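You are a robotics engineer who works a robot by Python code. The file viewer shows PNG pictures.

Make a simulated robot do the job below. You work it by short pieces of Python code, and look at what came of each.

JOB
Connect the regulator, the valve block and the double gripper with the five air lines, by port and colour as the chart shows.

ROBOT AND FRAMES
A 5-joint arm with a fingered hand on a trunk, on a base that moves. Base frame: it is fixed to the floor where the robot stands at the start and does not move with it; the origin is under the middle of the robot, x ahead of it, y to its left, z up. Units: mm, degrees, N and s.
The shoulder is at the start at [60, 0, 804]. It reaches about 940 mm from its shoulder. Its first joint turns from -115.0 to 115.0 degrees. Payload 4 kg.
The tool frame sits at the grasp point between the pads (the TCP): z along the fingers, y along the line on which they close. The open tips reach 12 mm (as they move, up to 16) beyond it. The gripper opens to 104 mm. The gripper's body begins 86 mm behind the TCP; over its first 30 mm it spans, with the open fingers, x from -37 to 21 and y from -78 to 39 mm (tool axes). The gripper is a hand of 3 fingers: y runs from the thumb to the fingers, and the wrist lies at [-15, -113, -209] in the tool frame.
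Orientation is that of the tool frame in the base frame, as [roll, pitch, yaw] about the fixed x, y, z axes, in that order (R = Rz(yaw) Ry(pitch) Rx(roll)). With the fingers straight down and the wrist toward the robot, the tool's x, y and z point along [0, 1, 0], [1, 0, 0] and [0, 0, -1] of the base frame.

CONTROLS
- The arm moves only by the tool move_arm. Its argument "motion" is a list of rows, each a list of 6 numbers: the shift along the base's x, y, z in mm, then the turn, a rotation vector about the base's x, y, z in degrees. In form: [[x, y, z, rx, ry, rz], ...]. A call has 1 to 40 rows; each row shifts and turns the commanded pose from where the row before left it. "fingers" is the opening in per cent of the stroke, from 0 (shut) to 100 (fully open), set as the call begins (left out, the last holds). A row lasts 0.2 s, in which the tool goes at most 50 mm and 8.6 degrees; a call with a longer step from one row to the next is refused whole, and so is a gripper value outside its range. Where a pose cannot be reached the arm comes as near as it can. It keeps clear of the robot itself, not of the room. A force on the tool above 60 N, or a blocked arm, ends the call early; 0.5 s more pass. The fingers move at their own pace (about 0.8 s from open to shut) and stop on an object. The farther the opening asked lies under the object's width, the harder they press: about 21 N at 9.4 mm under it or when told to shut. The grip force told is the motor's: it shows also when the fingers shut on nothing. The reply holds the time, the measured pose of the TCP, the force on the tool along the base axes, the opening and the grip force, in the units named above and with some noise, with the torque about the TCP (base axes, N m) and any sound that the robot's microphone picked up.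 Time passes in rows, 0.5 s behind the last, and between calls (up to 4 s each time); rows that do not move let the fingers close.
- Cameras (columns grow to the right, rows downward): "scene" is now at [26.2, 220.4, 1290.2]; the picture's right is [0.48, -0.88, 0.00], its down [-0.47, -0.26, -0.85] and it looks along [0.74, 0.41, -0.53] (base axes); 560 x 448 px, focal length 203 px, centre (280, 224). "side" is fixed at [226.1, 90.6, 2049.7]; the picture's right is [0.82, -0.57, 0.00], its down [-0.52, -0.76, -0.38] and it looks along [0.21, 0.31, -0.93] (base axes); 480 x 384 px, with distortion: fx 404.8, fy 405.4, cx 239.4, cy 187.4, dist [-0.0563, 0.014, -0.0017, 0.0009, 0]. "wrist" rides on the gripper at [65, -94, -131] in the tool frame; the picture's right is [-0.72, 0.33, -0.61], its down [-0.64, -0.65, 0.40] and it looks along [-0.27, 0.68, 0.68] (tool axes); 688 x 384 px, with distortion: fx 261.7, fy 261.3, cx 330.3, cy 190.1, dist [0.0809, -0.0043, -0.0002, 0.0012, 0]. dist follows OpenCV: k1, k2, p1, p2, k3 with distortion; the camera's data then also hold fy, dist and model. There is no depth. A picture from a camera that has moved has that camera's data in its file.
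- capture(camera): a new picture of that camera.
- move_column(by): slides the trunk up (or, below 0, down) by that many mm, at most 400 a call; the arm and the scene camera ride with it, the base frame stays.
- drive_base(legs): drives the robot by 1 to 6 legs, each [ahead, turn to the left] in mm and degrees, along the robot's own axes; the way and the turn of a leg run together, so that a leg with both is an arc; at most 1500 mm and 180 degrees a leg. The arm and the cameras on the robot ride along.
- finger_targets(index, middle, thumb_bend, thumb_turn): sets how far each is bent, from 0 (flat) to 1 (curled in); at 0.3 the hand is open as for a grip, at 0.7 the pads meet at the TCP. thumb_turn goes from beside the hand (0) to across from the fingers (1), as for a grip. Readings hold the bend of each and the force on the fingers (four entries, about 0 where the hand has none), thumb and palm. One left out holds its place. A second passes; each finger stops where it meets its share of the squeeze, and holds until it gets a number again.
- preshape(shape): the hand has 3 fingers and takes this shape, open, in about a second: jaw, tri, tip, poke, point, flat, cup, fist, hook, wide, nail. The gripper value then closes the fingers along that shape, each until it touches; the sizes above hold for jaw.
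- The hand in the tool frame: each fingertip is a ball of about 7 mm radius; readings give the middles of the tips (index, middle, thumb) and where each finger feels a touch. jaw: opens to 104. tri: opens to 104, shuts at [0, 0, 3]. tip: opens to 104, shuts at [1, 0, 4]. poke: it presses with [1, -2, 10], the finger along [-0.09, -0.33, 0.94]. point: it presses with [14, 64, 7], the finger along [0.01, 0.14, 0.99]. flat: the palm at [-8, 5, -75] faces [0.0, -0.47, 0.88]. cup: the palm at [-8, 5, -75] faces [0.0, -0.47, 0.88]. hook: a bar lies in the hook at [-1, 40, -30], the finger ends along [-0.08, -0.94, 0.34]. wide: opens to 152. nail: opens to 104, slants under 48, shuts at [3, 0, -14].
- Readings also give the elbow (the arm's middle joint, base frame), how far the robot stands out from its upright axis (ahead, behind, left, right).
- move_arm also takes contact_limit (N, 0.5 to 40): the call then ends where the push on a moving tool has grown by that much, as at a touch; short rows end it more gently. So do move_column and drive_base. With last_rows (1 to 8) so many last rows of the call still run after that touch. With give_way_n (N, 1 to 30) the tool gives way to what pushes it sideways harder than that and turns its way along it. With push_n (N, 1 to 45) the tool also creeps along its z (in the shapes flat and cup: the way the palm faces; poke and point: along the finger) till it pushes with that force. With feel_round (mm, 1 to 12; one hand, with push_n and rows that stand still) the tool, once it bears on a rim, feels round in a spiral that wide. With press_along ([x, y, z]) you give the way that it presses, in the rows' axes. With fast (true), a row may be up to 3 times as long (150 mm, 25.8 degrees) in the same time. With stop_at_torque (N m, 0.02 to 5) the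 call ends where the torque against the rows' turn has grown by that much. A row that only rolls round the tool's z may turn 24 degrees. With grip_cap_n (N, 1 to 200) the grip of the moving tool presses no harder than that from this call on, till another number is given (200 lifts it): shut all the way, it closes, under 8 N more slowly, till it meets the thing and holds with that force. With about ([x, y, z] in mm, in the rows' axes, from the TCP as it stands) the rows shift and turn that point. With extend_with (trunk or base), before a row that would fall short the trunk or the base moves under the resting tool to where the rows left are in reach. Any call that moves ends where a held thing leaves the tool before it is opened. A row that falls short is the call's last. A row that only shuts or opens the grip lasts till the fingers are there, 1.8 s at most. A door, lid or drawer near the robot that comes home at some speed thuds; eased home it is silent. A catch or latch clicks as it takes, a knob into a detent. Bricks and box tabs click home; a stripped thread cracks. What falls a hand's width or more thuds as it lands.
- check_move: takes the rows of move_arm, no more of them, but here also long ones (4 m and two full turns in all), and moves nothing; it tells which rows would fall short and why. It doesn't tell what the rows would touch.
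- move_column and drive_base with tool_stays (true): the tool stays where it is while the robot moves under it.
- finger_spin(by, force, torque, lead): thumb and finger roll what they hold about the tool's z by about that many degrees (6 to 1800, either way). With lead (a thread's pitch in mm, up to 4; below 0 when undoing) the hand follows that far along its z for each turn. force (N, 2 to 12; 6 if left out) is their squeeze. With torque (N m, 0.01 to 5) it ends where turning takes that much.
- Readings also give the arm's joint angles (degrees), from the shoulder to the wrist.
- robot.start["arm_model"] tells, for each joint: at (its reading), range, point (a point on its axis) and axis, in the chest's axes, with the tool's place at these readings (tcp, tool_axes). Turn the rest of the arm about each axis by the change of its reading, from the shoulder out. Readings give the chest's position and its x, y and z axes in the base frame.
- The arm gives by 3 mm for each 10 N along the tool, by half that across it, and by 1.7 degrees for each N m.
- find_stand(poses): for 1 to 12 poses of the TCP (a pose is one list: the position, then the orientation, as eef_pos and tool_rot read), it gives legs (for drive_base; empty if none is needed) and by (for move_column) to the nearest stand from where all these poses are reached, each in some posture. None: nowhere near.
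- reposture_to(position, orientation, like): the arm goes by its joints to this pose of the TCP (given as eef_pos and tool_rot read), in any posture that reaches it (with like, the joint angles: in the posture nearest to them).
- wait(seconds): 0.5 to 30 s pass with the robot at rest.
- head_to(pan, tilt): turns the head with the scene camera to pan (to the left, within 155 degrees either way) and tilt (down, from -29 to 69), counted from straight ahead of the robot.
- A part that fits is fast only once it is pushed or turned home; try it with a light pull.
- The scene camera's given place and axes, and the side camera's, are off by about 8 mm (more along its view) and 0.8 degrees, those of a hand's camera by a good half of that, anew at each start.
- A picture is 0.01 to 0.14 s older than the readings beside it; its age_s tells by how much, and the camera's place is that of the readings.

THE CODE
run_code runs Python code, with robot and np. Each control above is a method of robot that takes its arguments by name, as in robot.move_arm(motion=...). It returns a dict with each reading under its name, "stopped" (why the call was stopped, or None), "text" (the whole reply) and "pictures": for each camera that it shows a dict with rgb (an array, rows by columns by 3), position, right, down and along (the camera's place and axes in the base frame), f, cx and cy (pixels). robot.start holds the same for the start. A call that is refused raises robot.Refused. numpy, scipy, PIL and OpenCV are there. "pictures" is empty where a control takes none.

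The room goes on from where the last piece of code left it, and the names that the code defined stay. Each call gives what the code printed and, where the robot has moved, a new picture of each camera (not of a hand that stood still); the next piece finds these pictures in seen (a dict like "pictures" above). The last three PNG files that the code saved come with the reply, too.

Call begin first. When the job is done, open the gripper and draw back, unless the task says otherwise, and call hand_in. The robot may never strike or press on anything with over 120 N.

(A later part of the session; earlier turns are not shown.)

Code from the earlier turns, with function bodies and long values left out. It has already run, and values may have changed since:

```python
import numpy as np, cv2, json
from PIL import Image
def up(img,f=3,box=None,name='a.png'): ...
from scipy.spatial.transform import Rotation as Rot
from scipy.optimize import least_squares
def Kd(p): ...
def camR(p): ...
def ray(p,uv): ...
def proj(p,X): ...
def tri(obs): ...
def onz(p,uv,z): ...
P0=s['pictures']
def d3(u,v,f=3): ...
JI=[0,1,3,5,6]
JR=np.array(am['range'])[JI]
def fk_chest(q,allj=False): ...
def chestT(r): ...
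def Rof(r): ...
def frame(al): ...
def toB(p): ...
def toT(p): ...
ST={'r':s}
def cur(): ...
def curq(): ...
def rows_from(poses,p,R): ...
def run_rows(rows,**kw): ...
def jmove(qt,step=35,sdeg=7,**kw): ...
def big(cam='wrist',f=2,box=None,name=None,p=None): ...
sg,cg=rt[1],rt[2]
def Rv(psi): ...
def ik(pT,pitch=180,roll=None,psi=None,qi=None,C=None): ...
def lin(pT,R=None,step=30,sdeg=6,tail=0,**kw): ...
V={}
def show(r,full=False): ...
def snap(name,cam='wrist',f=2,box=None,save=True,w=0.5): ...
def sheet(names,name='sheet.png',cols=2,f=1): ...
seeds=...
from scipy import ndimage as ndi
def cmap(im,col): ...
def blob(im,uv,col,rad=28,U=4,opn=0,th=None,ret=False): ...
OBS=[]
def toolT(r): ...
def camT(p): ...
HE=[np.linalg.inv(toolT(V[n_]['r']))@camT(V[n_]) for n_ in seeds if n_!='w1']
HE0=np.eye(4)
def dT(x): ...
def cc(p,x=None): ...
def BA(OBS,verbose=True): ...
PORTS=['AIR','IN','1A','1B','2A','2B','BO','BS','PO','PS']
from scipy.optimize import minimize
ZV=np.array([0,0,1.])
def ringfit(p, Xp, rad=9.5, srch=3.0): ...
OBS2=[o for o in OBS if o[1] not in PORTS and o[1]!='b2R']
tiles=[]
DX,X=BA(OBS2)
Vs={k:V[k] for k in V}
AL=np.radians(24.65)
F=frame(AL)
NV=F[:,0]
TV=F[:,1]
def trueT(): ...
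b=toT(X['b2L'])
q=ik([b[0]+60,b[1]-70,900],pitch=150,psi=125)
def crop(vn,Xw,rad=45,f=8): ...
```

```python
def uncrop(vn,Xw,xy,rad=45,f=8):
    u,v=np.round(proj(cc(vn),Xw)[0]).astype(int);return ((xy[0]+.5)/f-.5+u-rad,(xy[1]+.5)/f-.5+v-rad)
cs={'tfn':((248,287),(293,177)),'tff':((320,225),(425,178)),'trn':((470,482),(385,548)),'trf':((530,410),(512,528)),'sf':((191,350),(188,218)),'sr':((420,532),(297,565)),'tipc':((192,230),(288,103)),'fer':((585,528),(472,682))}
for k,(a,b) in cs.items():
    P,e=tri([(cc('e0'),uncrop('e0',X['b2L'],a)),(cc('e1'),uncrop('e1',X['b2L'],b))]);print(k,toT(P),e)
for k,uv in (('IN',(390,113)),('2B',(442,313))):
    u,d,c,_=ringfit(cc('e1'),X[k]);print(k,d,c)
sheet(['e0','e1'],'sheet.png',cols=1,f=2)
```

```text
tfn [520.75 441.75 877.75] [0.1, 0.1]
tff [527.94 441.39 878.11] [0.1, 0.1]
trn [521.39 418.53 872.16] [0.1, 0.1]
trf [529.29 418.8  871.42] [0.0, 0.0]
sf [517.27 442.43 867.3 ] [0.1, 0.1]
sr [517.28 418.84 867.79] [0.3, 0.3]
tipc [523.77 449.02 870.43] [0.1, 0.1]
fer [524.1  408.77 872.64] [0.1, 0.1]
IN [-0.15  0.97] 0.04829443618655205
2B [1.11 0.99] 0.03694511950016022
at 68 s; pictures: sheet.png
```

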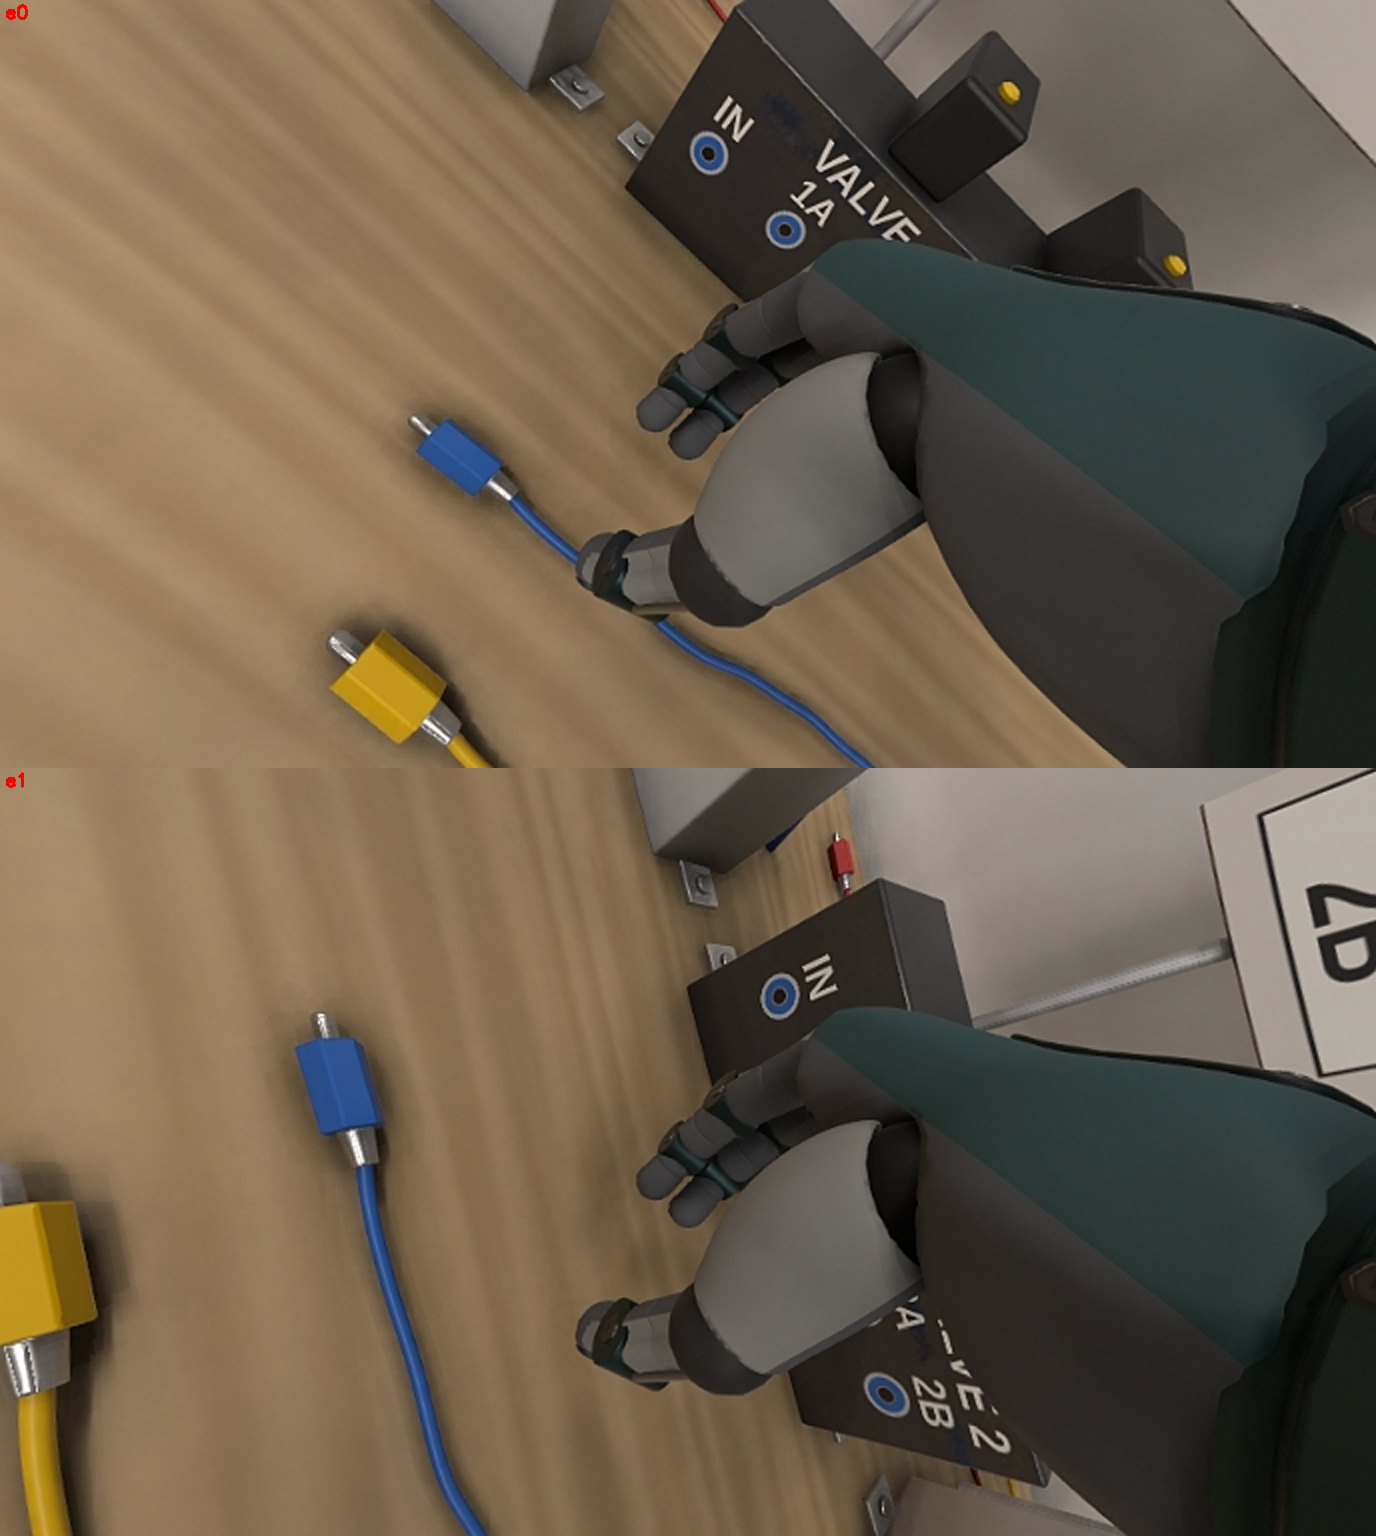

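```python
for vn,ks in (('e0',['IN','1A']),('e1',['IN','2B'])):
    for k in ks:
        uv,d,c,_=ringfit(cc(vn),X[k]);OBS2.append((vn,k,uv))
DX,X=BA(OBS2)
PT={k:toT(X[k]) for k in PORTS}
PD=180-np.degrees(np.arctan2(sg,cg));print(PD)
q=ik([590,330,890],pitch=PD,roll=0);jmove(q,fingers=28)
print(toT(cur()[1][:,2]),ST['r']['fingertips'])
r=show(robot.move_arm(motion=[[0,0,-1.5,0,0,0]]*22,contact_limit=2.5))
print(r['finger forces'],r['fingertips'],toT(trueT()[:3,3]))
r=show(robot.wait(seconds=1));print(r['finger forces'],toT(trueT()[:3,3]))
r=show(robot.move_arm(motion=[[0,0,10,0,0,0]]*3))
```

```text
DX [ 1.52  1.74  2.1  -0.05 -0.17 -0.15] rms 0.38394674626567277
sd [0.54 0.44 0.4  0.09 0.09 0.04]
1A [689.03 393.33 909.77] [0.4  0.35 0.6 ] 4
1B [689.23 353.5  909.23] [0.36 0.32 0.72] 4
2A [689.06 302.87 909.88] [0.39 0.37 0.77] 3
2B [689.24 262.87 909.79] [0.48 0.26 0.6 ] 4
AIR [690.42 563.74 907.9 ] [0.58 0.96 1.14] 2
BO [690.76 129.87 909.02] [0.49 0.28 0.82] 3
BS [690.76  86.07 909.65] [0.66 0.45 1.03] 2
IN [689.08 443.19 909.81] [0.41 0.26 0.48] 6
PO [690.97  19.6  908.94] [0.47 0.23 0.67] 5
PS [690.97 -24.55 908.83] [0.76 0.28 0.84] 4
b2L [524.26 431.53 868.9 ] [0.48 0.48 1.33] 8
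btn1 [707.19 373.92 994.76] [0.4  0.41 0.65] 6
btn2 [707.01 282.67 994.75] [1.12 0.69 0.93] 4
y1L [465.33 401.15 864.83] [0.57 0.82 2.75] 4
[('c3', 'b2L', [0.8, -0.1]), ('d2', 'b2L', [0.7, 0.3]), ('d6', 'btn2', [-0.2, -0.7]), ('w1', 'IN', [0.8, -0.2]), ('w1', '1A', [0.8, 0.0]), ('c1', 'AIR', [1.0, -0.1]), ('c1', '2B', [0.7, -0.1]), ('c7', 'PO', [1.8, 0.1]), ('c7', 'PS', [1.6, 0.1])]
143.00168304600223
t70 tcp(ntz) [588.53 331.11 892.1 ] F [ 0.06 -0.58  0.  ] op 30.1 gf 0.0 q [-11.1   9.5 138.3  -4.9   0. ] stop: None
[ 0.  0. -1.] [[5.7, 22.5, 4.2], [-11.5, 21.7, 3.8], [0.6, -23.2, 2.7]]
t73 tcp(ntz) [589.8  329.32 873.2 ] F [0.26 0.32 1.3 ] op 30.1 gf 0.0 q [-11.1  12.8 138.6  -8.5  -0.1] stop: stopped in row 14: the force on the tool changed by as much as was asked; the commanded pose now lies on the row's line, as far along as the tool got
   >> touch: [[10.5, 21.3, 12.4], -, [3.9, -26.6, 11.8]]
   >> stopped in row 14: the force on the tool changed by as much as was asked; the commanded pose now lies on the row's line, as far along as the tool got
[0.3, 0.0, 0.1, 0.1, 0.4, 0.0] [[5.7, 22.5, 4.2], [-11.5, 21.7, 3.8], [0.6, -23.2, 2.7]] [589.34 331.76 872.08]
t74 tcp(ntz) [589.8  329.32 873.2 ] F [-0.34  0.7   0.2 ] op 30.1 gf 0.1 q [-11.1  12.8 138.6  -8.5  -0.1] stop: None
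   >> mean force: [-0.01, 0.11, 0.55]
[0.2, 0.0, 0.0, 0.0, 0.1, 0.0] [589.35 331.76 872.08]
t75 tcp(ntz) [588.94 330.81 901.6 ] F [-0.27  0.13 -0.8 ] op 30.1 gf 0.1 q [-11.1   7.9 137.9  -2.8  -0.1] stop: None
at 75 s; pictures: scene, wrist, side
```

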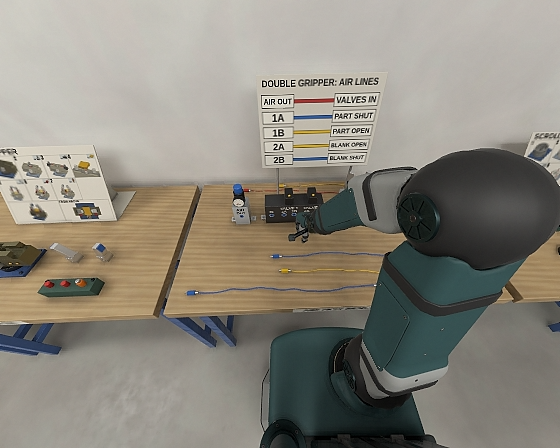

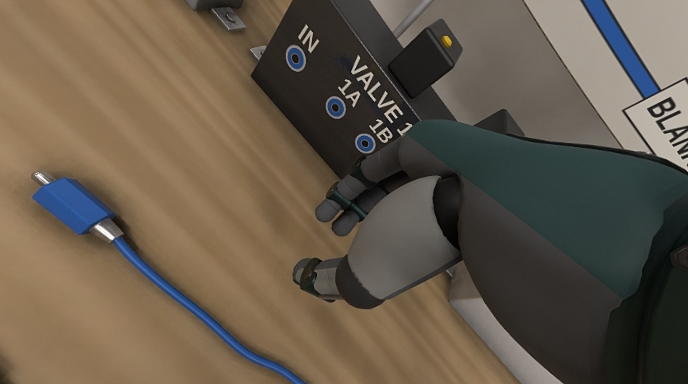

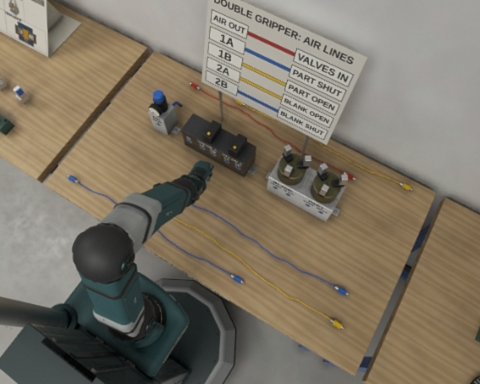

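```python
ZT=860.0
for nm,uv in {'legFL':(445,1258),'legFL2':(525,1268),'legFR':(1180,1330),'legFR2':(1270,1335)}.items(): print(nm,toT(onz(P0['scene'],d3(*uv),0)))
lin([560,330,1150])
names=[]
for i,(p_,pt,ps) in enumerate([([660,480,1180],150,110),([680,620,1130],150,120),([660,620,1130],160,70),([680,-150,1130],150,60),([680,-230,1130],150,100),([660,-60,1200],160,110)]):
    q=ik(p_,pitch=pt,psi=ps);jmove(q);snap('f%d'%i,save=False);names.append('f%d'%i)
sheet(names)
```

```text
legFL [394.29 834.24  -0.  ]
legFL2 [392.2  702.77   0.  ]
legFR [ 396.98 -288.29    0.  ]
legFR2 [ 401.27 -417.16    0.  ]
t78 tcp(ntz) [ 562.26  331.17 1151.3 ] F [ 0.01 -0.22 -1.  ] op 30.1 gf 0.1 q [-11.7 -17.6 117.7  43.1   0.5] stop: None
t79 tcp(ntz) [ 656.34  476.48 1177.7 ] F [1.07 0.17 0.2 ] op 30.1 gf 0.0 q [-25.3   9.4  83.7  56.6   3.8] stop: None
t82 tcp(ntz) [ 683.77  618.26 1130.  ] F [0.27 0.1  0.4 ] op 30.1 gf 0.0 q [-36.1  27.6  65.9  56.8   4.9] stop: None
t84 tcp(ntz) [ 660.37  620.97 1128.7 ] F [-0.06  0.36  0.3 ] op 30.1 gf 0.0 q [-35.7  26.4  67.5  65.9  55.6] stop: None
t90 tcp(ntz) [ 681.15 -146.54 1127.3 ] F [ 0.14 -0.17 -0.1 ] op 30.1 gf 0.0 q [36.5 30.6 61.5 57.9 -9.9] stop: None
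t92 tcp(ntz) [ 681.61 -232.58 1130.9 ] F [-0.01  0.22  0.5 ] op 30.1 gf 0.1 q [ 39.6  44.6  37.9  67.3 -55.4] stop: None
t94 tcp(ntz) [ 661.04  -58.98 1199.1 ] F [-0.05  0.13 -0.7 ] op 30.1 gf 0.0 q [ 28.2  26.5  54.4  78.7 -52.1] stop: None
at 95 s; pictures: scene, wrist, side, sheet.png
```

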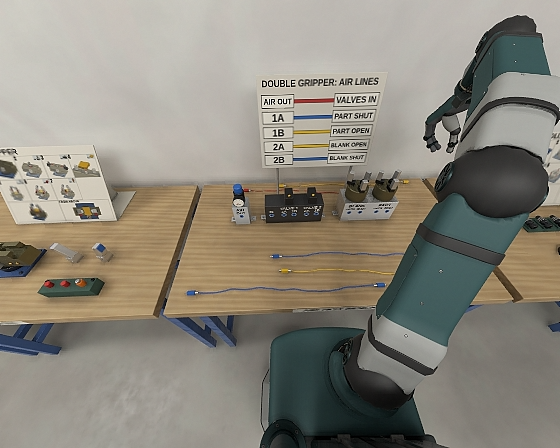

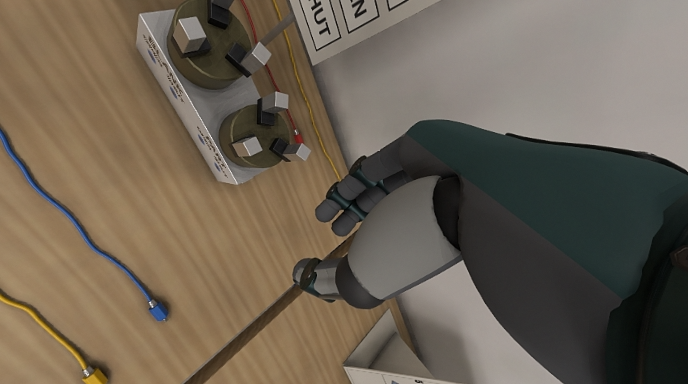

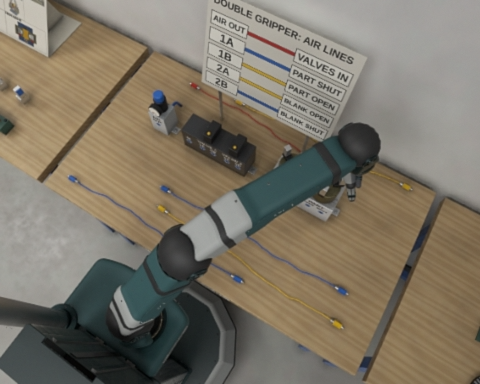

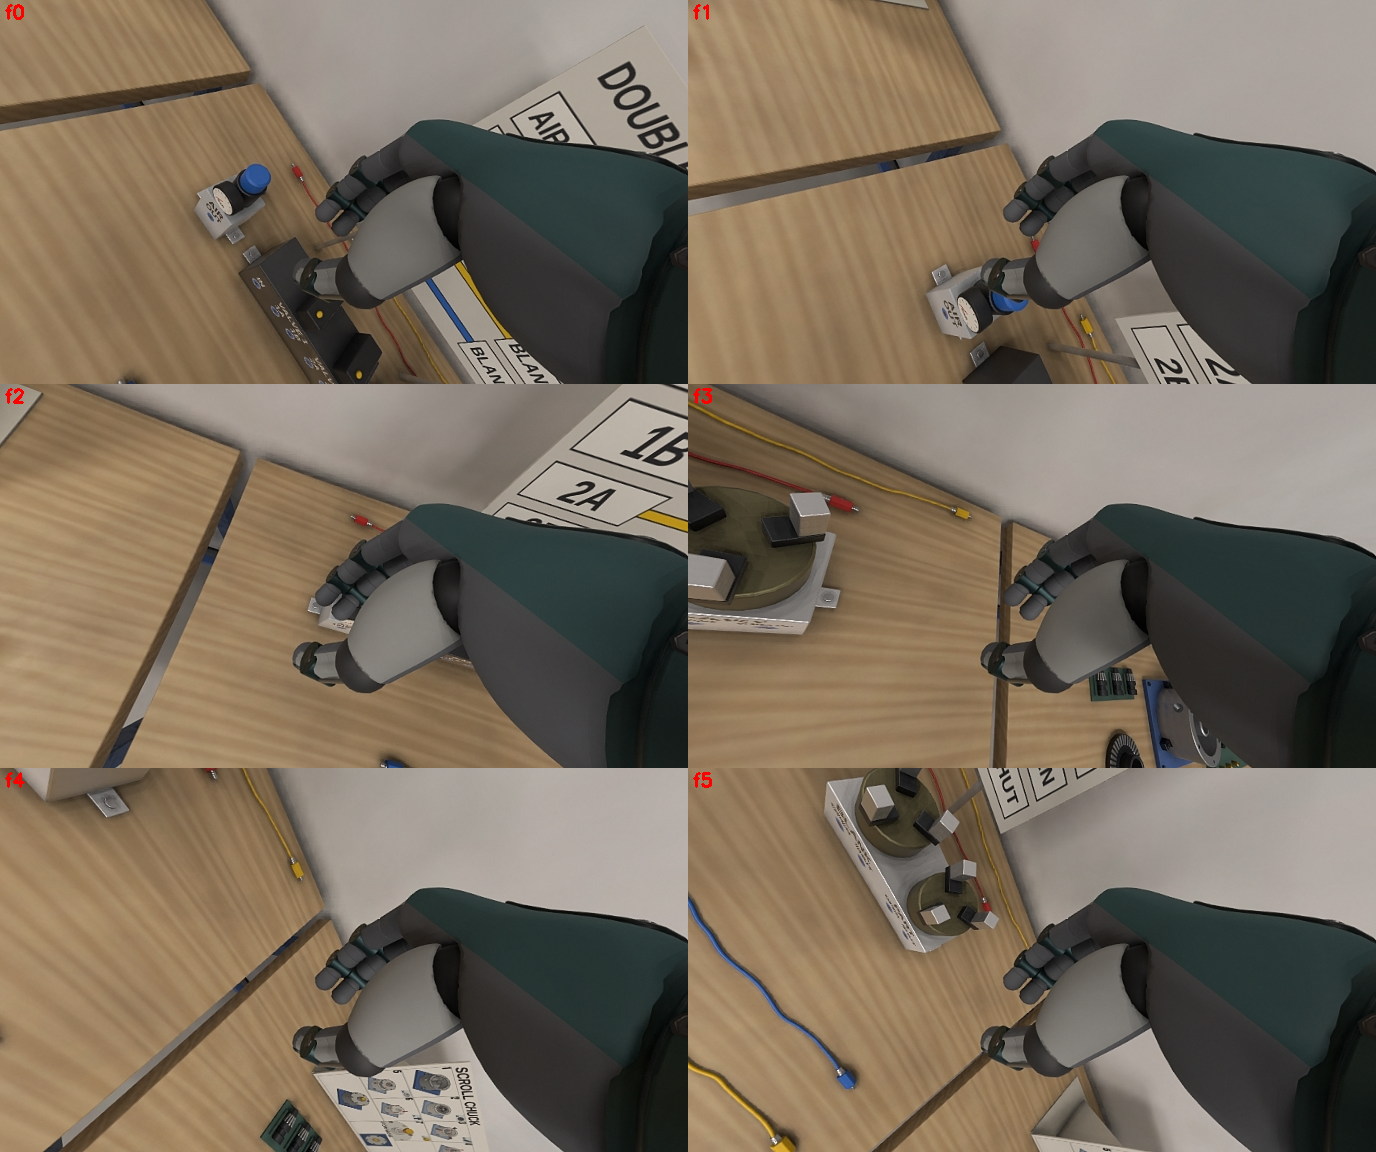

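```python
def oz(vn,uv,z=ZT): return toT(onz(cc(vn),uv,z))
def tr(*a):
    P,e=tri([(cc(v),uv) for v,uv in a]);return toT(P),e
print('redL',oz('f0',(298,173),867),oz('f2',(361,137),867))
print('y2R',oz('f3',(274,129),867),oz('f4',(297,102),867))
print('redR',oz('f3',(157,120),867));print('y2L',oz('f1',(398,324),867))
print('corner BL',oz('f0',(256,84)),oz('f2',(257,75)),oz('f1',(317,144)))
print('corner BR',oz('f3',(313,135)),oz('f4',(323,143)))
print('pole foot',oz('f1',(363,345)),oz('f0',(317,248)))
print('knob top',tr(('f0',(257,177)),('c1',(485,12))))
print('chart BL',tr(('f1',(428,317)),('d7',(0,0))) if 0 else '',)
def onn(vn,uv,n):
    o,v=ray(cc(vn),uv);o=toT(o);v=toT(v);return o+v*(n-o[0])/v[0]
for n_ in (825,835,845): print(n_,'chartBL',onn('f1',(428,317),n_),'chartTL',onn('f0',(644,27),n_),'BR',onn('f5',(313,65),n_))
print('jaw top',tr(('f3',(122,122)),('f5',(299,152))),tr(('f3',(18,187)),('f5',(248,146))))
print('b2R',oz('f5',(158,310),867),'y1R',oz('f5',(95,376),867))
sheet(['f3','f4'],cols=1,f=2)
```

```text
redL [898.21 562.43 867.  ] [897.   565.55 867.  ]
y2R [ 924.88 -221.87  867.  ] [ 922.9  -221.85  867.  ]
redR [864.65 -53.57 867.  ]
y2L [921.9  397.07 867.  ]
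corner BL [944.41 780.79 860.  ] [952.78 783.02 860.  ] [947.13 781.74 860.  ]
corner BR [ 953.23 -313.62  860.  ] [ 946.39 -319.28  860.  ]
pole foot [838.43 413.08 860.  ] [838.31 411.53 860.  ]
knob top (array([ 723.38,  559.65, 1031.73]), [2.4, 2.4])
chart BL 
825 chartBL [ 825.    477.09 1040.36] chartTL [ 825.    480.03 1323.88] BR [ 825.     54.11 1043.03]
835 chartBL [ 835.    470.56 1030.5 ] chartTL [ 835.    479.06 1323.97] BR [ 835.     55.25 1030.26]
845 chartBL [ 845.    464.04 1020.64] chartTL [ 845.    478.09 1324.06] BR [ 845.     56.39 1017.49]
jaw top (array([ 756.79,  -32.36, 1046.55]), [1.0, 1.0]) (array([ 704.06,   -1.22, 1037.33]), [0.4, 0.4])
b2R [ 528.14 -182.34  867.  ] y1R [ 440.13 -209.37  867.  ]
at 95 s; pictures: sheet.png
```

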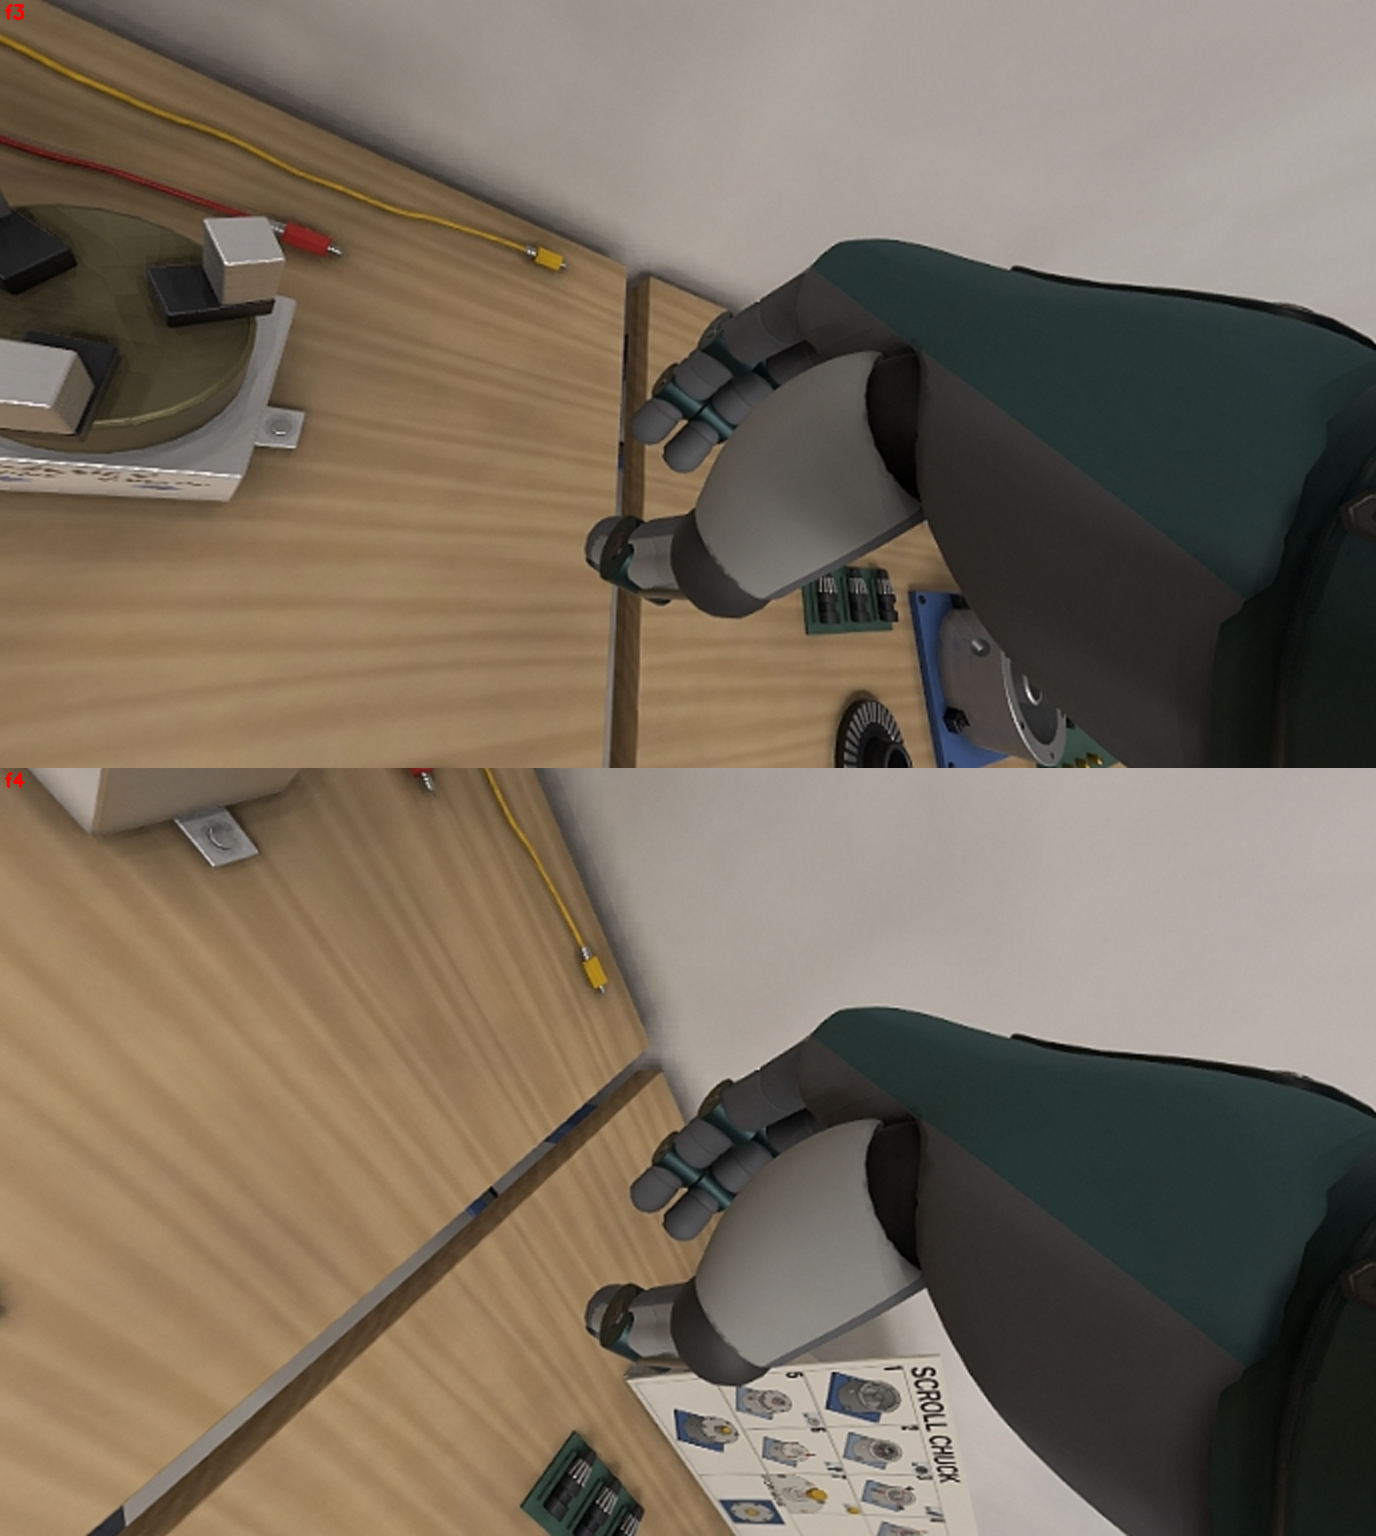

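```python
V['s0']=dict(P0['wrist'])
im=cv2.resize(P0['wrist']['rgb'][40:220,120:300],None,fx=6,fy=6,interpolation=cv2.INTER_CUBIC)
def drawline(im,p,a,b,off=(0,0),f=1,col=(255,0,0)):
    P=np.array([toB(np.array(a)+(np.array(b)-np.array(a))*k/20) for k in range(21)])
    uv=(proj(p,P)-off+.5)*f-.5
    cv2.polylines(im,[np.round(uv).astype(np.int32)],False,col,1)
for n_ in (350,400,450): drawline(im,cc('s0'),[n_,600,0],[n_,900,0],(120,40),6)
for t_ in (650,700,750,800,850): drawline(im,cc('s0'),[300,t_,0],[500,t_,0],(120,40),6,(0,255,0))
Image.fromarray(im).save('legs.png')
print(oz('s0',(196,31)),oz('s0',(228,185)))
```

```text
[333.48 770.5  860.  ] [330.97 375.99 860.  ]
at 95 s; pictures: legs.png
```

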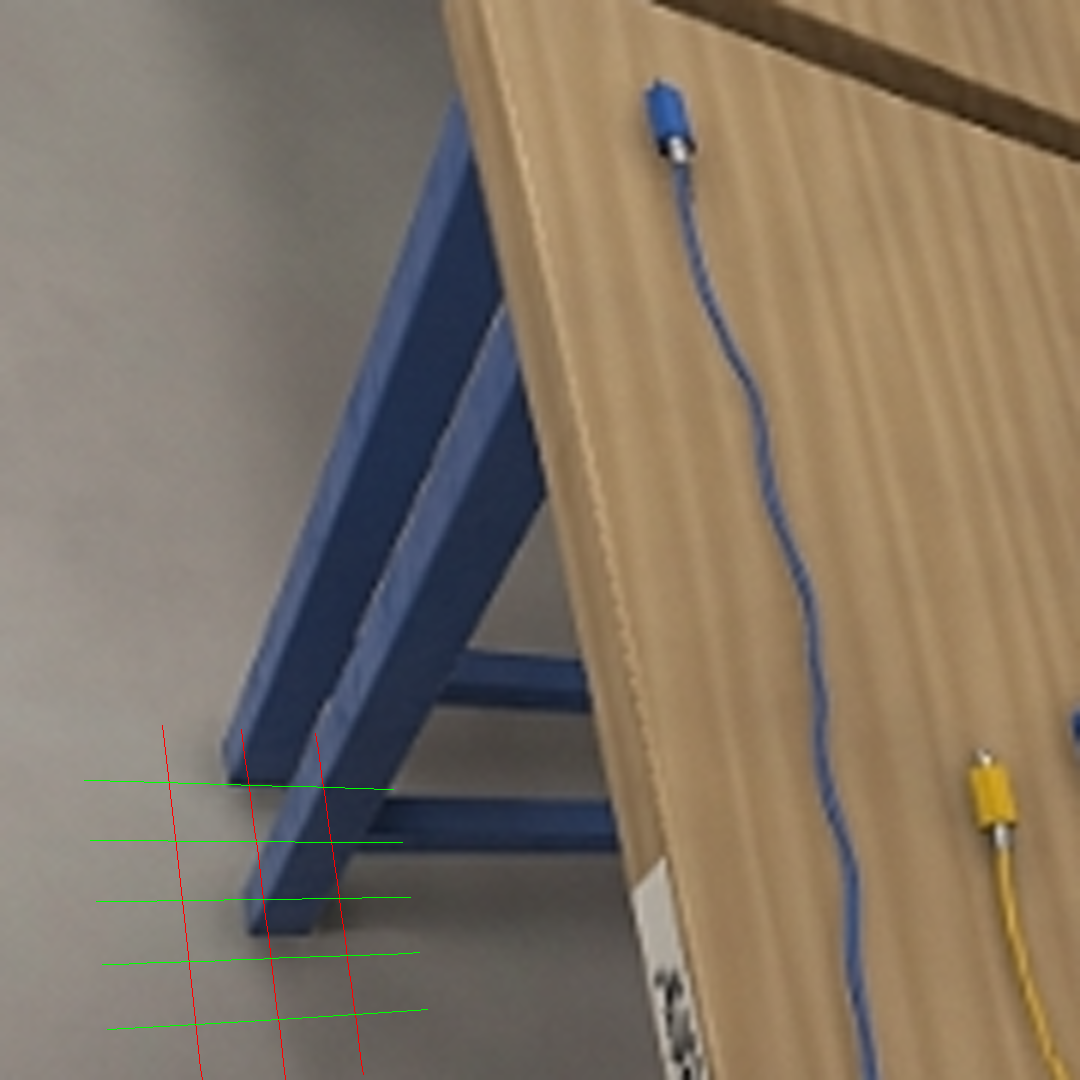

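```python
from scipy.spatial import ConvexHull
PL={'L':24.,'R':8.1,'S':10.}
def hexpts(L=None,Rr=None):
    L=L or PL['L'];Rr=Rr or PL['R']
    a=np.radians(np.arange(6)*60)
    return np.array([[x,Rr*np.cos(k),Rr*np.sin(k)] for x in (L/2,-L/2) for k in a])
def Rplug(yaw,pitch=0,roll=0): return F@Rot.from_euler('ZYX',[yaw,pitch,roll],degrees=True).as_matrix()
def chroma(im,col):
    y=cv2.cvtColor(im,cv2.COLOR_RGB2YCrCb).astype(float)
    if col=='b': return y[...,2]-y[...,1]
    if col=='y': return (128-y[...,2])/(y[...,0]+25)*100
    if col=='r': return (y[...,1]-128)/(y[...,0]+25)*100
def contour(p,uv,col,rad=50,U=4,th=None):
    im=p['rgb'];u,v=int(round(uv[0])),int(round(uv[1]));x0,y0=max(0,u-rad),max(0,v-rad)
    sub=im[y0:v+rad+1,x0:u+rad+1];c=cv2.resize(chroma(sub,col).astype(np.float32),None,fx=U,fy=U,interpolation=cv2.INTER_CUBIC)
    cu,cv_=int((uv[0]-x0+.5)*U),int((uv[1]-y0+.5)*U)
    fg=np.percentile(c[max(0,cv_-14):cv_+14,max(0,cu-14):cu+14],70);bg=np.median(c)
    m=(c>((fg+bg)/2 if th is None else th)).astype(np.uint8)
    m=cv2.morphologyEx(m,cv2.MORPH_OPEN,np.ones((5,5),np.uint8))
    L,n=ndi.label(m);idx=ndi.distance_transform_edt(L==0,return_indices=True)[1];k=L[idx[0][cv_,cu],idx[1][cv_,cu]]
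    ct=max(cv2.findContours(ndi.binary_fill_holes(L==k).astype(np.uint8),cv2.RETR_EXTERNAL,cv2.CHAIN_APPROX_NONE)[0],key=len)[::3,0].astype(float)
    return (ct+.5)/U-.5+[x0,y0]
def hulld(uv,pts):
    E=ConvexHull(uv).equations
    return (pts@E[:,:2].T+E[:,2]).max(1)
def drawplug(p,c,R,rad=45,f=8,ct=None,extra=None):
    u,v=np.round(proj(p,c)[0]).astype(int)
    im=cv2.copyMakeBorder(p['rgb'],300,300,300,300,cv2.BORDER_CONSTANT)[v+300-rad:v+300+rad,u+300-rad:u+300+rad]
    im=cv2.resize(im,None,fx=f,fy=f,interpolation=cv2.INTER_CUBIC)
    to=lambda uv:np.round((np.array(uv)-[u-rad,v-rad]+.5)*f-.5).astype(np.int32)
    H=to(proj(p,c+hexpts()@R.T))
    for i in range(6):
        for a,b in ((i,(i+1)%6),(6+i,6+(i+1)%6),(i,i+6)): cv2.line(im,tuple(map(int,H[a])),tuple(map(int,H[b])),(0,255,0),1)
    d=np.linalg.norm(c-p['position'])
    for xx,rr in ((PL['L']/2+PL['S']-3,3),):
        P=c+R[:,0]*xx;w=(P-p['position']);w/=np.linalg.norm(w);e1=np.cross(w,R[:,0]);e1/=np.linalg.norm(e1);e2=np.cross(w,e1)
        a=np.linspace(0,2*np.pi,24);cv2.polylines(im,[to(proj(p,P+rr*(np.outer(np.cos(a),e1)+np.outer(np.sin(a),e2))))],True,(255,0,255),1)
    cv2.polylines(im,[to(proj(p,[c+R[:,0]*(PL['L']/2+PL['S']),c-R[:,0]*(PL['L']/2+10)]))],False,(255,0,255),1)
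    if ct is not None:
        for q in to(ct): cv2.circle(im,tuple(map(int,q)),1,(255,255,255),-1)
    return im
vs=['w1','c1','c2','c3','d2','d5','d6','e0','e1']
cts={v:contour(cc(v),proj(cc(v),X['b2L'])[0],'b') for v in vs};cams={v:cc(v) for v in vs}
def res(x):
    P=toB(x[:3])+hexpts(x[4],x[5])@Rplug(x[3]).T
    return np.concatenate([hulld(proj(cams[v],P),cts[v]) for v in vs])
o=least_squares(res,[524,431,867,90,24,8],loss='soft_l1',f_scale=.5);print(o.x,np.sqrt(np.mean(o.fun**2)))
PL['L'],PL['R']=o.x[4],o.x[5]
sheet([drawplug(cams[v],toB(o.x[:3]),Rplug(o.x[3]),rad=42,f=6,ct=cts[v]) for v in vs],'fit.png',cols=3)
```

```text
[524.03 431.22 868.8   90.32  22.73   7.44] 1.1270586405188479
at 95 s; pictures: fit.png
```

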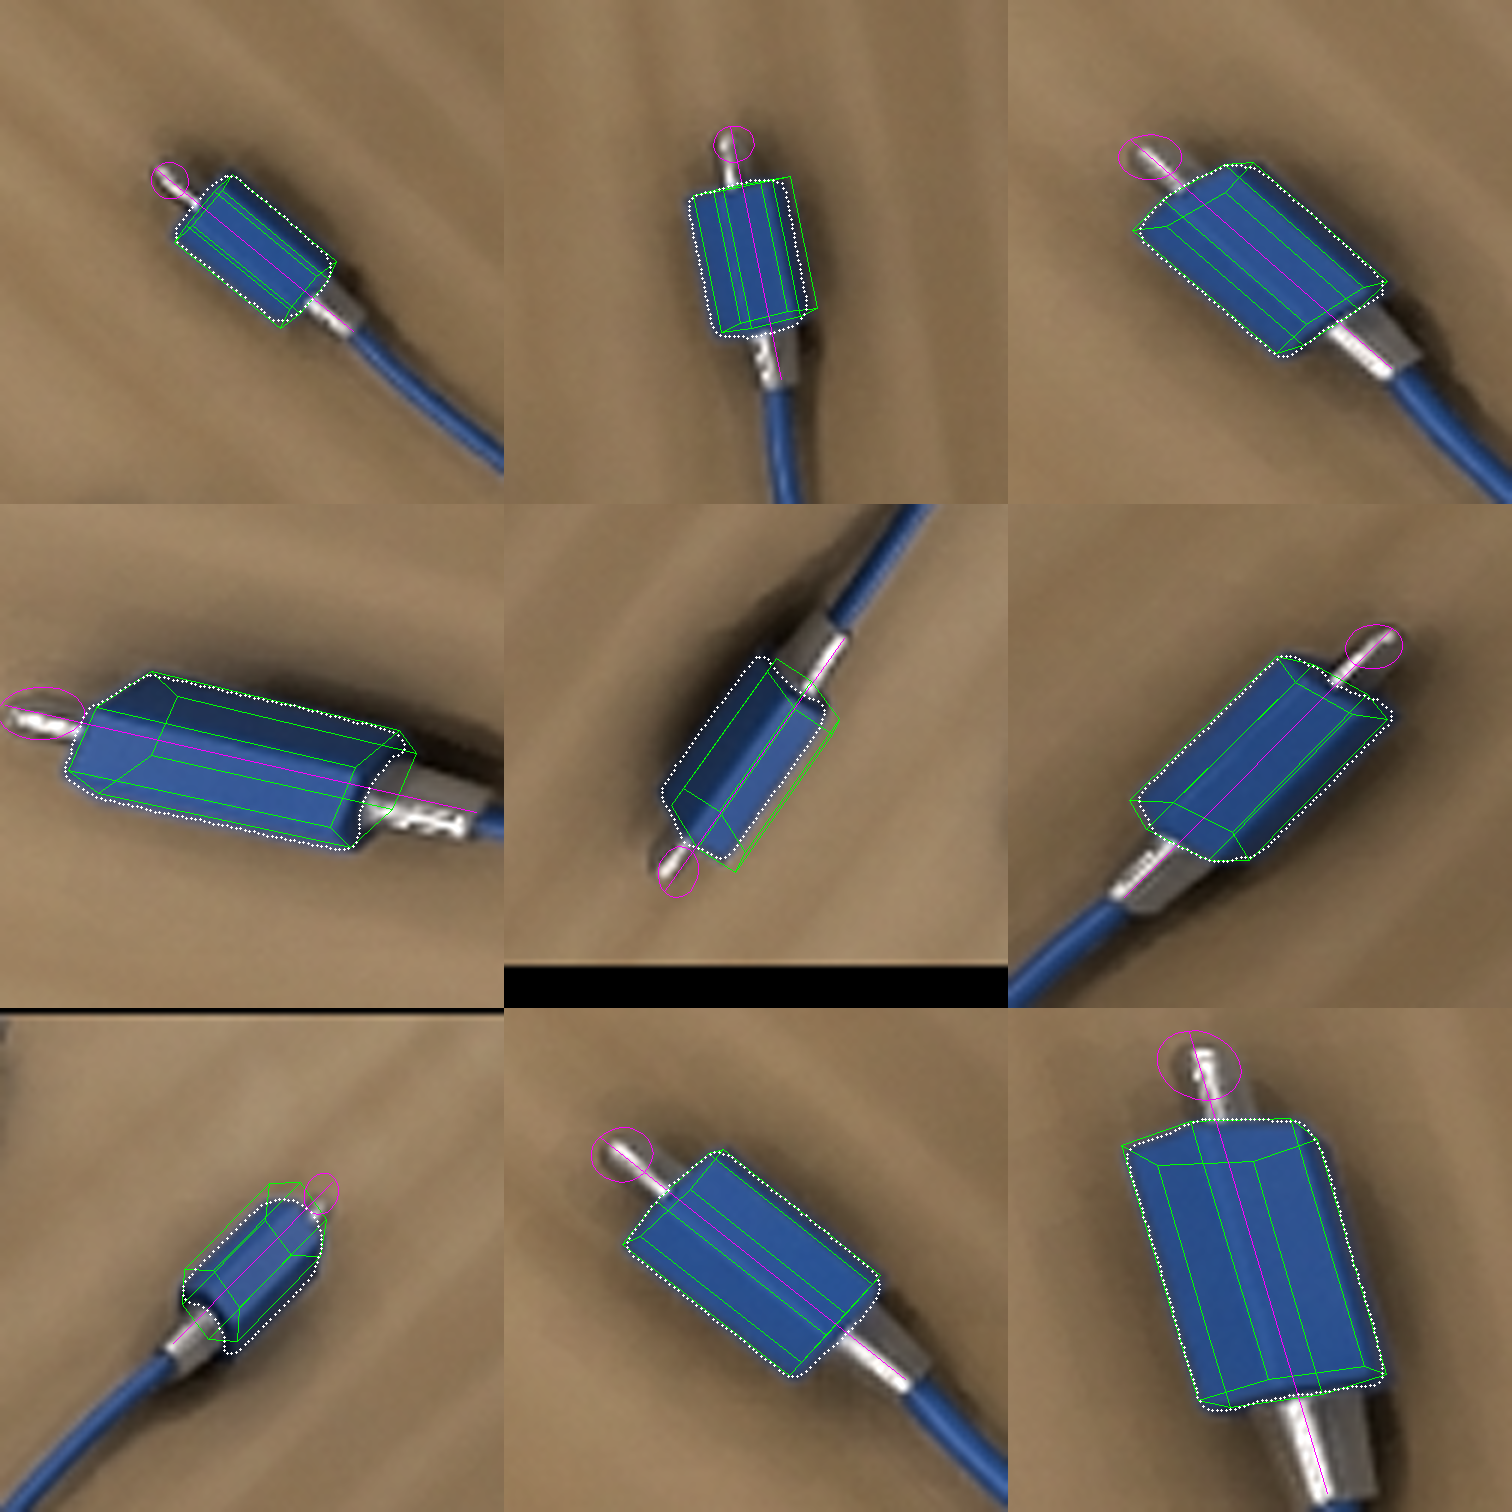

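```python
def chroma(im,col):
    y=cv2.cvtColor(im,cv2.COLOR_RGB2YCrCb).astype(float)
    if col=='b': return y[...,2]-y[...,1]
    if col=='y': return (128-y[...,2])/(y[...,0]+25)*100
    if col=='r': return (y[...,1]-128)/(y[...,0]+25)*100
cts={v:contour(cc(v),proj(cc(v),X['b2L'])[0],'b',th=2) for v in vs}
vy=['w1','c0','c1','c2','c3','d2','e0']
cty={v:contour(cc(v),proj(cc(v),X['y1L'])[0],'y',rad=60) for v in vy}
ob=[o for o in OBS2 if o[1] in PORTS]
def res(x,parts=False):
    cams={v:cc(v,x[:6]) for v in set(vs+vy+[o[0] for o in ob])}
    P=toB(x[6:9])+hexpts(x[14],x[15])@Rplug(x[9]).T;P2=toB(x[10:13])+hexpts(x[14],x[15])@Rplug(x[13]).T
    e1=[hulld(proj(cams[v],P),cts[v]) for v in vs]+[hulld(proj(cams[v],P2),cty[v]) for v in vy]
    e2=[proj(cams[v],toB(x[16+3*PORTS.index(k):19+3*PORTS.index(k)]))[0]-c for v,k,c in ob]
    if parts: return e1,e2
    return np.r_[np.concatenate([e*2/np.sqrt(len(e)) for e in e1]),np.concatenate(e2),x[:3]/20,x[3:6]/2]
x0=np.r_[DX,524,431,867,90,465,401,867,90,23,7.5,np.concatenate([PT[k] for k in PORTS])]
o=least_squares(res,x0,loss='soft_l1',f_scale=.5);print(o.x[:16]);print(o.x[16:].reshape(-1,3))
e1,e2=res(o.x,True);print([(v,round(float(np.median(np.abs(e))),2)) for v,e in zip(vs+vy,e1)]);print(np.sqrt(np.mean(np.square(e2))))
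```

```text
[  0.31   0.66   2.05  -0.2    0.21  -0.12 524.93 431.62 867.45  90.07 466.59 401.5  867.27  87.07  23.18   7.83]
[[689.81 562.76 910.6 ]
 [689.58 443.25 910.12]
 [688.75 393.36 911.09]
 [688.82 353.35 910.87]
 [688.9  302.98 911.09]
 [689.48 262.88 910.5 ]
 [690.51 129.83 910.86]
 [690.34  86.41 911.98]
 [690.34  19.83 910.57]
 [689.59 -23.61 911.43]]
[('w1', 0.3), ('c1', 0.98), ('c2', 0.56), ('c3', 0.87), ('d2', 0.68), ('d5', 0.49), ('d6', 0.96), ('e0', 0.19), ('e1', 0.2), ('w1', 0.48), ('c0', 1.13), ('c1', 1.12), ('c2', 0.55), ('c3', 0.96), ('d2', 0.85), ('e0', 0.31)]
0.5284901523503089
at 95 s; pictures: none, as the robot has not moved
```

```python
DX=np.array([0.6,0.9,2.05,-0.17,0.1,-0.13]);PL['L']=23.5;PL['R']=7.95
PT={'AIR':[689.8,563.2,910],'IN':[689.2,443.2,910.3],'1A':[689.1,393.3,910.3],'1B':[689.1,353.3,910.3],'2A':[689.1,303.0,910.3],'2B':[689.2,263.0,910.3],
'BO':[690.5,129.9,910.3],'BS':[690.5,86.1,910.3],'PO':[690.5,19.8,910.3],'PS':[690.5,-24.0,910.3]}
PT={k:np.array(v) for k,v in PT.items()}
def base():
    C=chestT(ST['r']);p=toT(C[:3,3]);x=toT(C[:3,0]);return np.array([p[0],p[1],np.degrees(np.arctan2(x[1],x[0])),p[2]])
def drive_to(n,t,h=0,back=False):
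    b=base();d=np.array([n,t])-b[:2];a=np.degrees(np.arctan2(d[1],d[0]));L=np.linalg.norm(d)
    if back: a+=180;L=-L
    w=lambda x:float((x+180)%360-180)
    legs=[[0,w(a-b[2])],[float(L),0],[0,w(h-a)]]
    legs=[l for l in legs if abs(l[0])>1 or abs(l[1])>.5]
    r=show(robot.drive_base(legs=legs));print('base',base());return r
def tuck(): return jmove([0,-5,85,100,0])
tuck();print(base())
drive_to(30,580,0)
```

```text
t98 tcp(ntz) [ 483.07  251.88 1259.3 ] F [ 0.44  0.24 -0.6 ] op 30.1 gf 0.2 q [  0.4  -5.   84.8 100.6   0.1] stop: None
[ 108.9   250.51   -1.94 1052.2 ]
t108 tcp(ntz) [ 437.18  563.07 1258.1 ] F [-0.11 -0.72 -0.6 ] op 30.1 gf 0.0 q [  0.5  -4.9  84.7 100.5  -0.1] stop: None
base [  62.46  586.39   -5.59 1051.9 ]
at 108 s; pictures: scene, wrist, side
```

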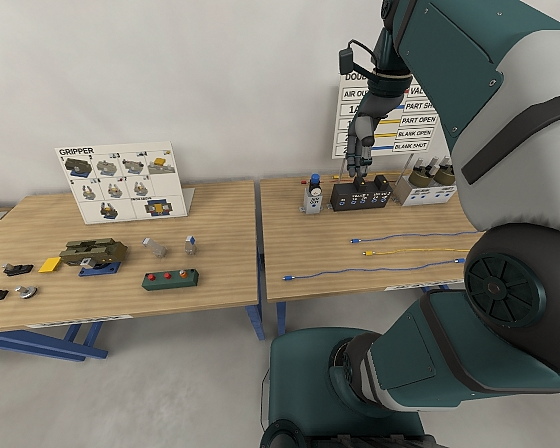

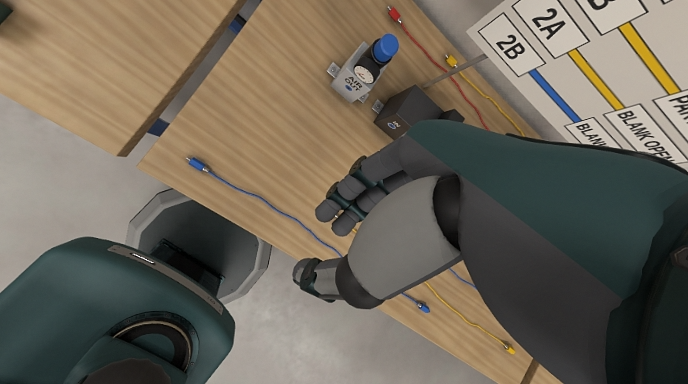

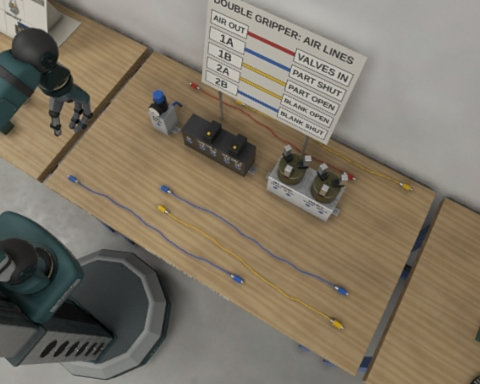

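```python
ZP=867.0
def fit_table(vns,guess,col,yaw=90,z=ZP,draw=True,name='fit.png'):
    cams={v:cc(v) for v in vns}
    cts={v:contour(cams[v],proj(cams[v],toB([guess[0],guess[1],z]))[0],col,th=2 if col=='b' else None) for v in vns}
    def res(x):
        P=toB([x[0],x[1],z])+hexpts()@Rplug(x[2]).T
        return np.concatenate([hulld(proj(cams[v],P),cts[v]) for v in vns])
    o=min([least_squares(res,[guess[0],guess[1],yaw+dy],loss='soft_l1',f_scale=.5) for dy in(-20,0,20)],key=lambda o:o.cost)
    print('plug',o.x,'med res %.2f'%np.median(np.abs(o.fun)))
    if draw: sheet([drawplug(cams[v],toB([o.x[0],o.x[1],z]),Rplug(o.x[2]),rad=42,f=7,ct=cts[v]) for v in vns],name,cols=min(2,len(vns)))
    return o.x
def ik_pick(pl,xoff=-6.0,z=872.8,flip=False,tilt=0,C=None,sign=1):
    # body centre at tool x = xoff ; tool y across the plug
    C=chestT(ST['r']) if C is None else C
    a=Rplug(pl[2])[:,0];c=toB([pl[0],pl[1],z])-a*xoff*sign
    def res(q):
        T=C@fk_chest(q);return np.r_[T[:3,3]-c,300*T[:3,1]@a,300*(T[2,1]-np.sin(np.radians(tilt)))]
    best=None
    for qi in ([[0,40,80,23,0],[0,20,120,3,0]] if not flip else [[0,40,80,97,165],[0,40,80,97,-165]]):
        o=least_squares(res,qi,bounds=(JR[:,0],JR[:,1]))
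        if best is None or o.cost<best.cost-1e-6: best=o
    T=C@fk_chest(best.x);th=np.degrees(np.arctan2(T[:3,2]@a*sign,-T[2,2]))
    return best.x,th,best.fun,T
def links(q,C=None):
    C=chestT(ST['r']) if C is None else C
    T,pts=fk_chest(q,True);T=C@T
    P=[toT((C@np.r_[p,1])[:3]) for p in pts[1:4]]
    return dict(sh=P[0],el=P[1],wr=P[2],cam=toT((T@HE0)[:3,3]),tcp=toT(T[:3,3]))
pl=fit_table(['f0','f2'],[898,564],'r')
for dz in (0,60,120):
  for dn in (0,20):
    C=chestT(ST['r']);C[2,3]+=dz;C[:3,3]+=NV*dn
    q,th,e,T=ik_pick(pl,C=C);print(dz,dn,q,th,e,links(q,C))
```

```text
plug [899.03 564.97  86.55] med res 0.29
0 0 [-3.7  62.76 48.27 31.95  1.95] 1.1783505503693057 [ 0.  0.  0. -0.  0.] {'sh': array([ 122.17,  580.43, 1052.  ]), 'el': array([ 440.86,  569.82, 1174.03]), 'wr': array([ 785.01,  558.47, 1081.63]), 'cam': array([ 809.18,  639.36, 1005.17]), 'tcp': array([899.4 , 570.95, 872.8 ])}
0 20 [-3.65 57.85 57.71 27.43  1.89] 1.142570629759482 [0. 0. 0. 0. 0.] {'sh': array([ 142.17,  580.43, 1052.  ]), 'el': array([ 449.23,  569.95, 1200.9 ]), 'wr': array([ 785.02,  558.6 , 1081.64]), 'cam': array([ 809.19,  639.45, 1005.13]), 'tcp': array([899.4 , 570.95, 872.8 ])}
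60 0 [-3.69 67.95 48.25 26.78  1.94] 1.1778312500086923 [-0. -0. -0. -0.  0.] {'sh': array([ 122.17,  580.43, 1112.  ]), 'el': array([ 450.58,  569.5 , 1204.69]), 'wr': array([ 785.01,  558.47, 1081.63]), 'cam': array([ 809.18,  639.36, 1005.17]), 'tcp': array([899.4 , 570.95, 872.8 ])}
60 20 [-3.65 63.19 57.69 22.1   1.88] 1.1420383826781997 [ 0.  0. -0.  0.  0.] {'sh': array([ 142.17,  580.43, 1112.  ]), 'el': array([ 461.76,  569.52, 1231.62]), 'wr': array([ 785.02,  558.6 , 1081.64]), 'cam': array([ 809.19,  639.45, 1005.13]), 'tcp': array([899.4 , 570.95, 872.8 ])}
120 0 [-3.69 74.63 45.24 23.12  1.94] 1.1773119496575803 [-0.  0. -0.  0. -0.] {'sh': array([ 122.17,  580.43, 1172.  ]), 'el': array([ 459.13,  569.22, 1225.83]), 'wr': array([ 785.01,  558.47, 1081.63]), 'cam': array([ 809.18,  639.37, 1005.17]), 'tcp': array([899.4 , 570.95, 872.8 ])}
120 20 [-3.65 69.74 55.25 18.    1.88] 1.1415061356012268 [0. 0. 0. 0. 0.] {'sh': array([ 142.17,  580.43, 1172.  ]), 'el': array([ 473.31,  569.13, 1254.37]), 'wr': array([ 785.02,  558.6 , 1081.64]), 'cam': array([ 809.19,  639.45, 1005.13]), 'tcp': array([899.4 , 570.95, 872.8 ])}
at 108 s; pictures: fit.png
```

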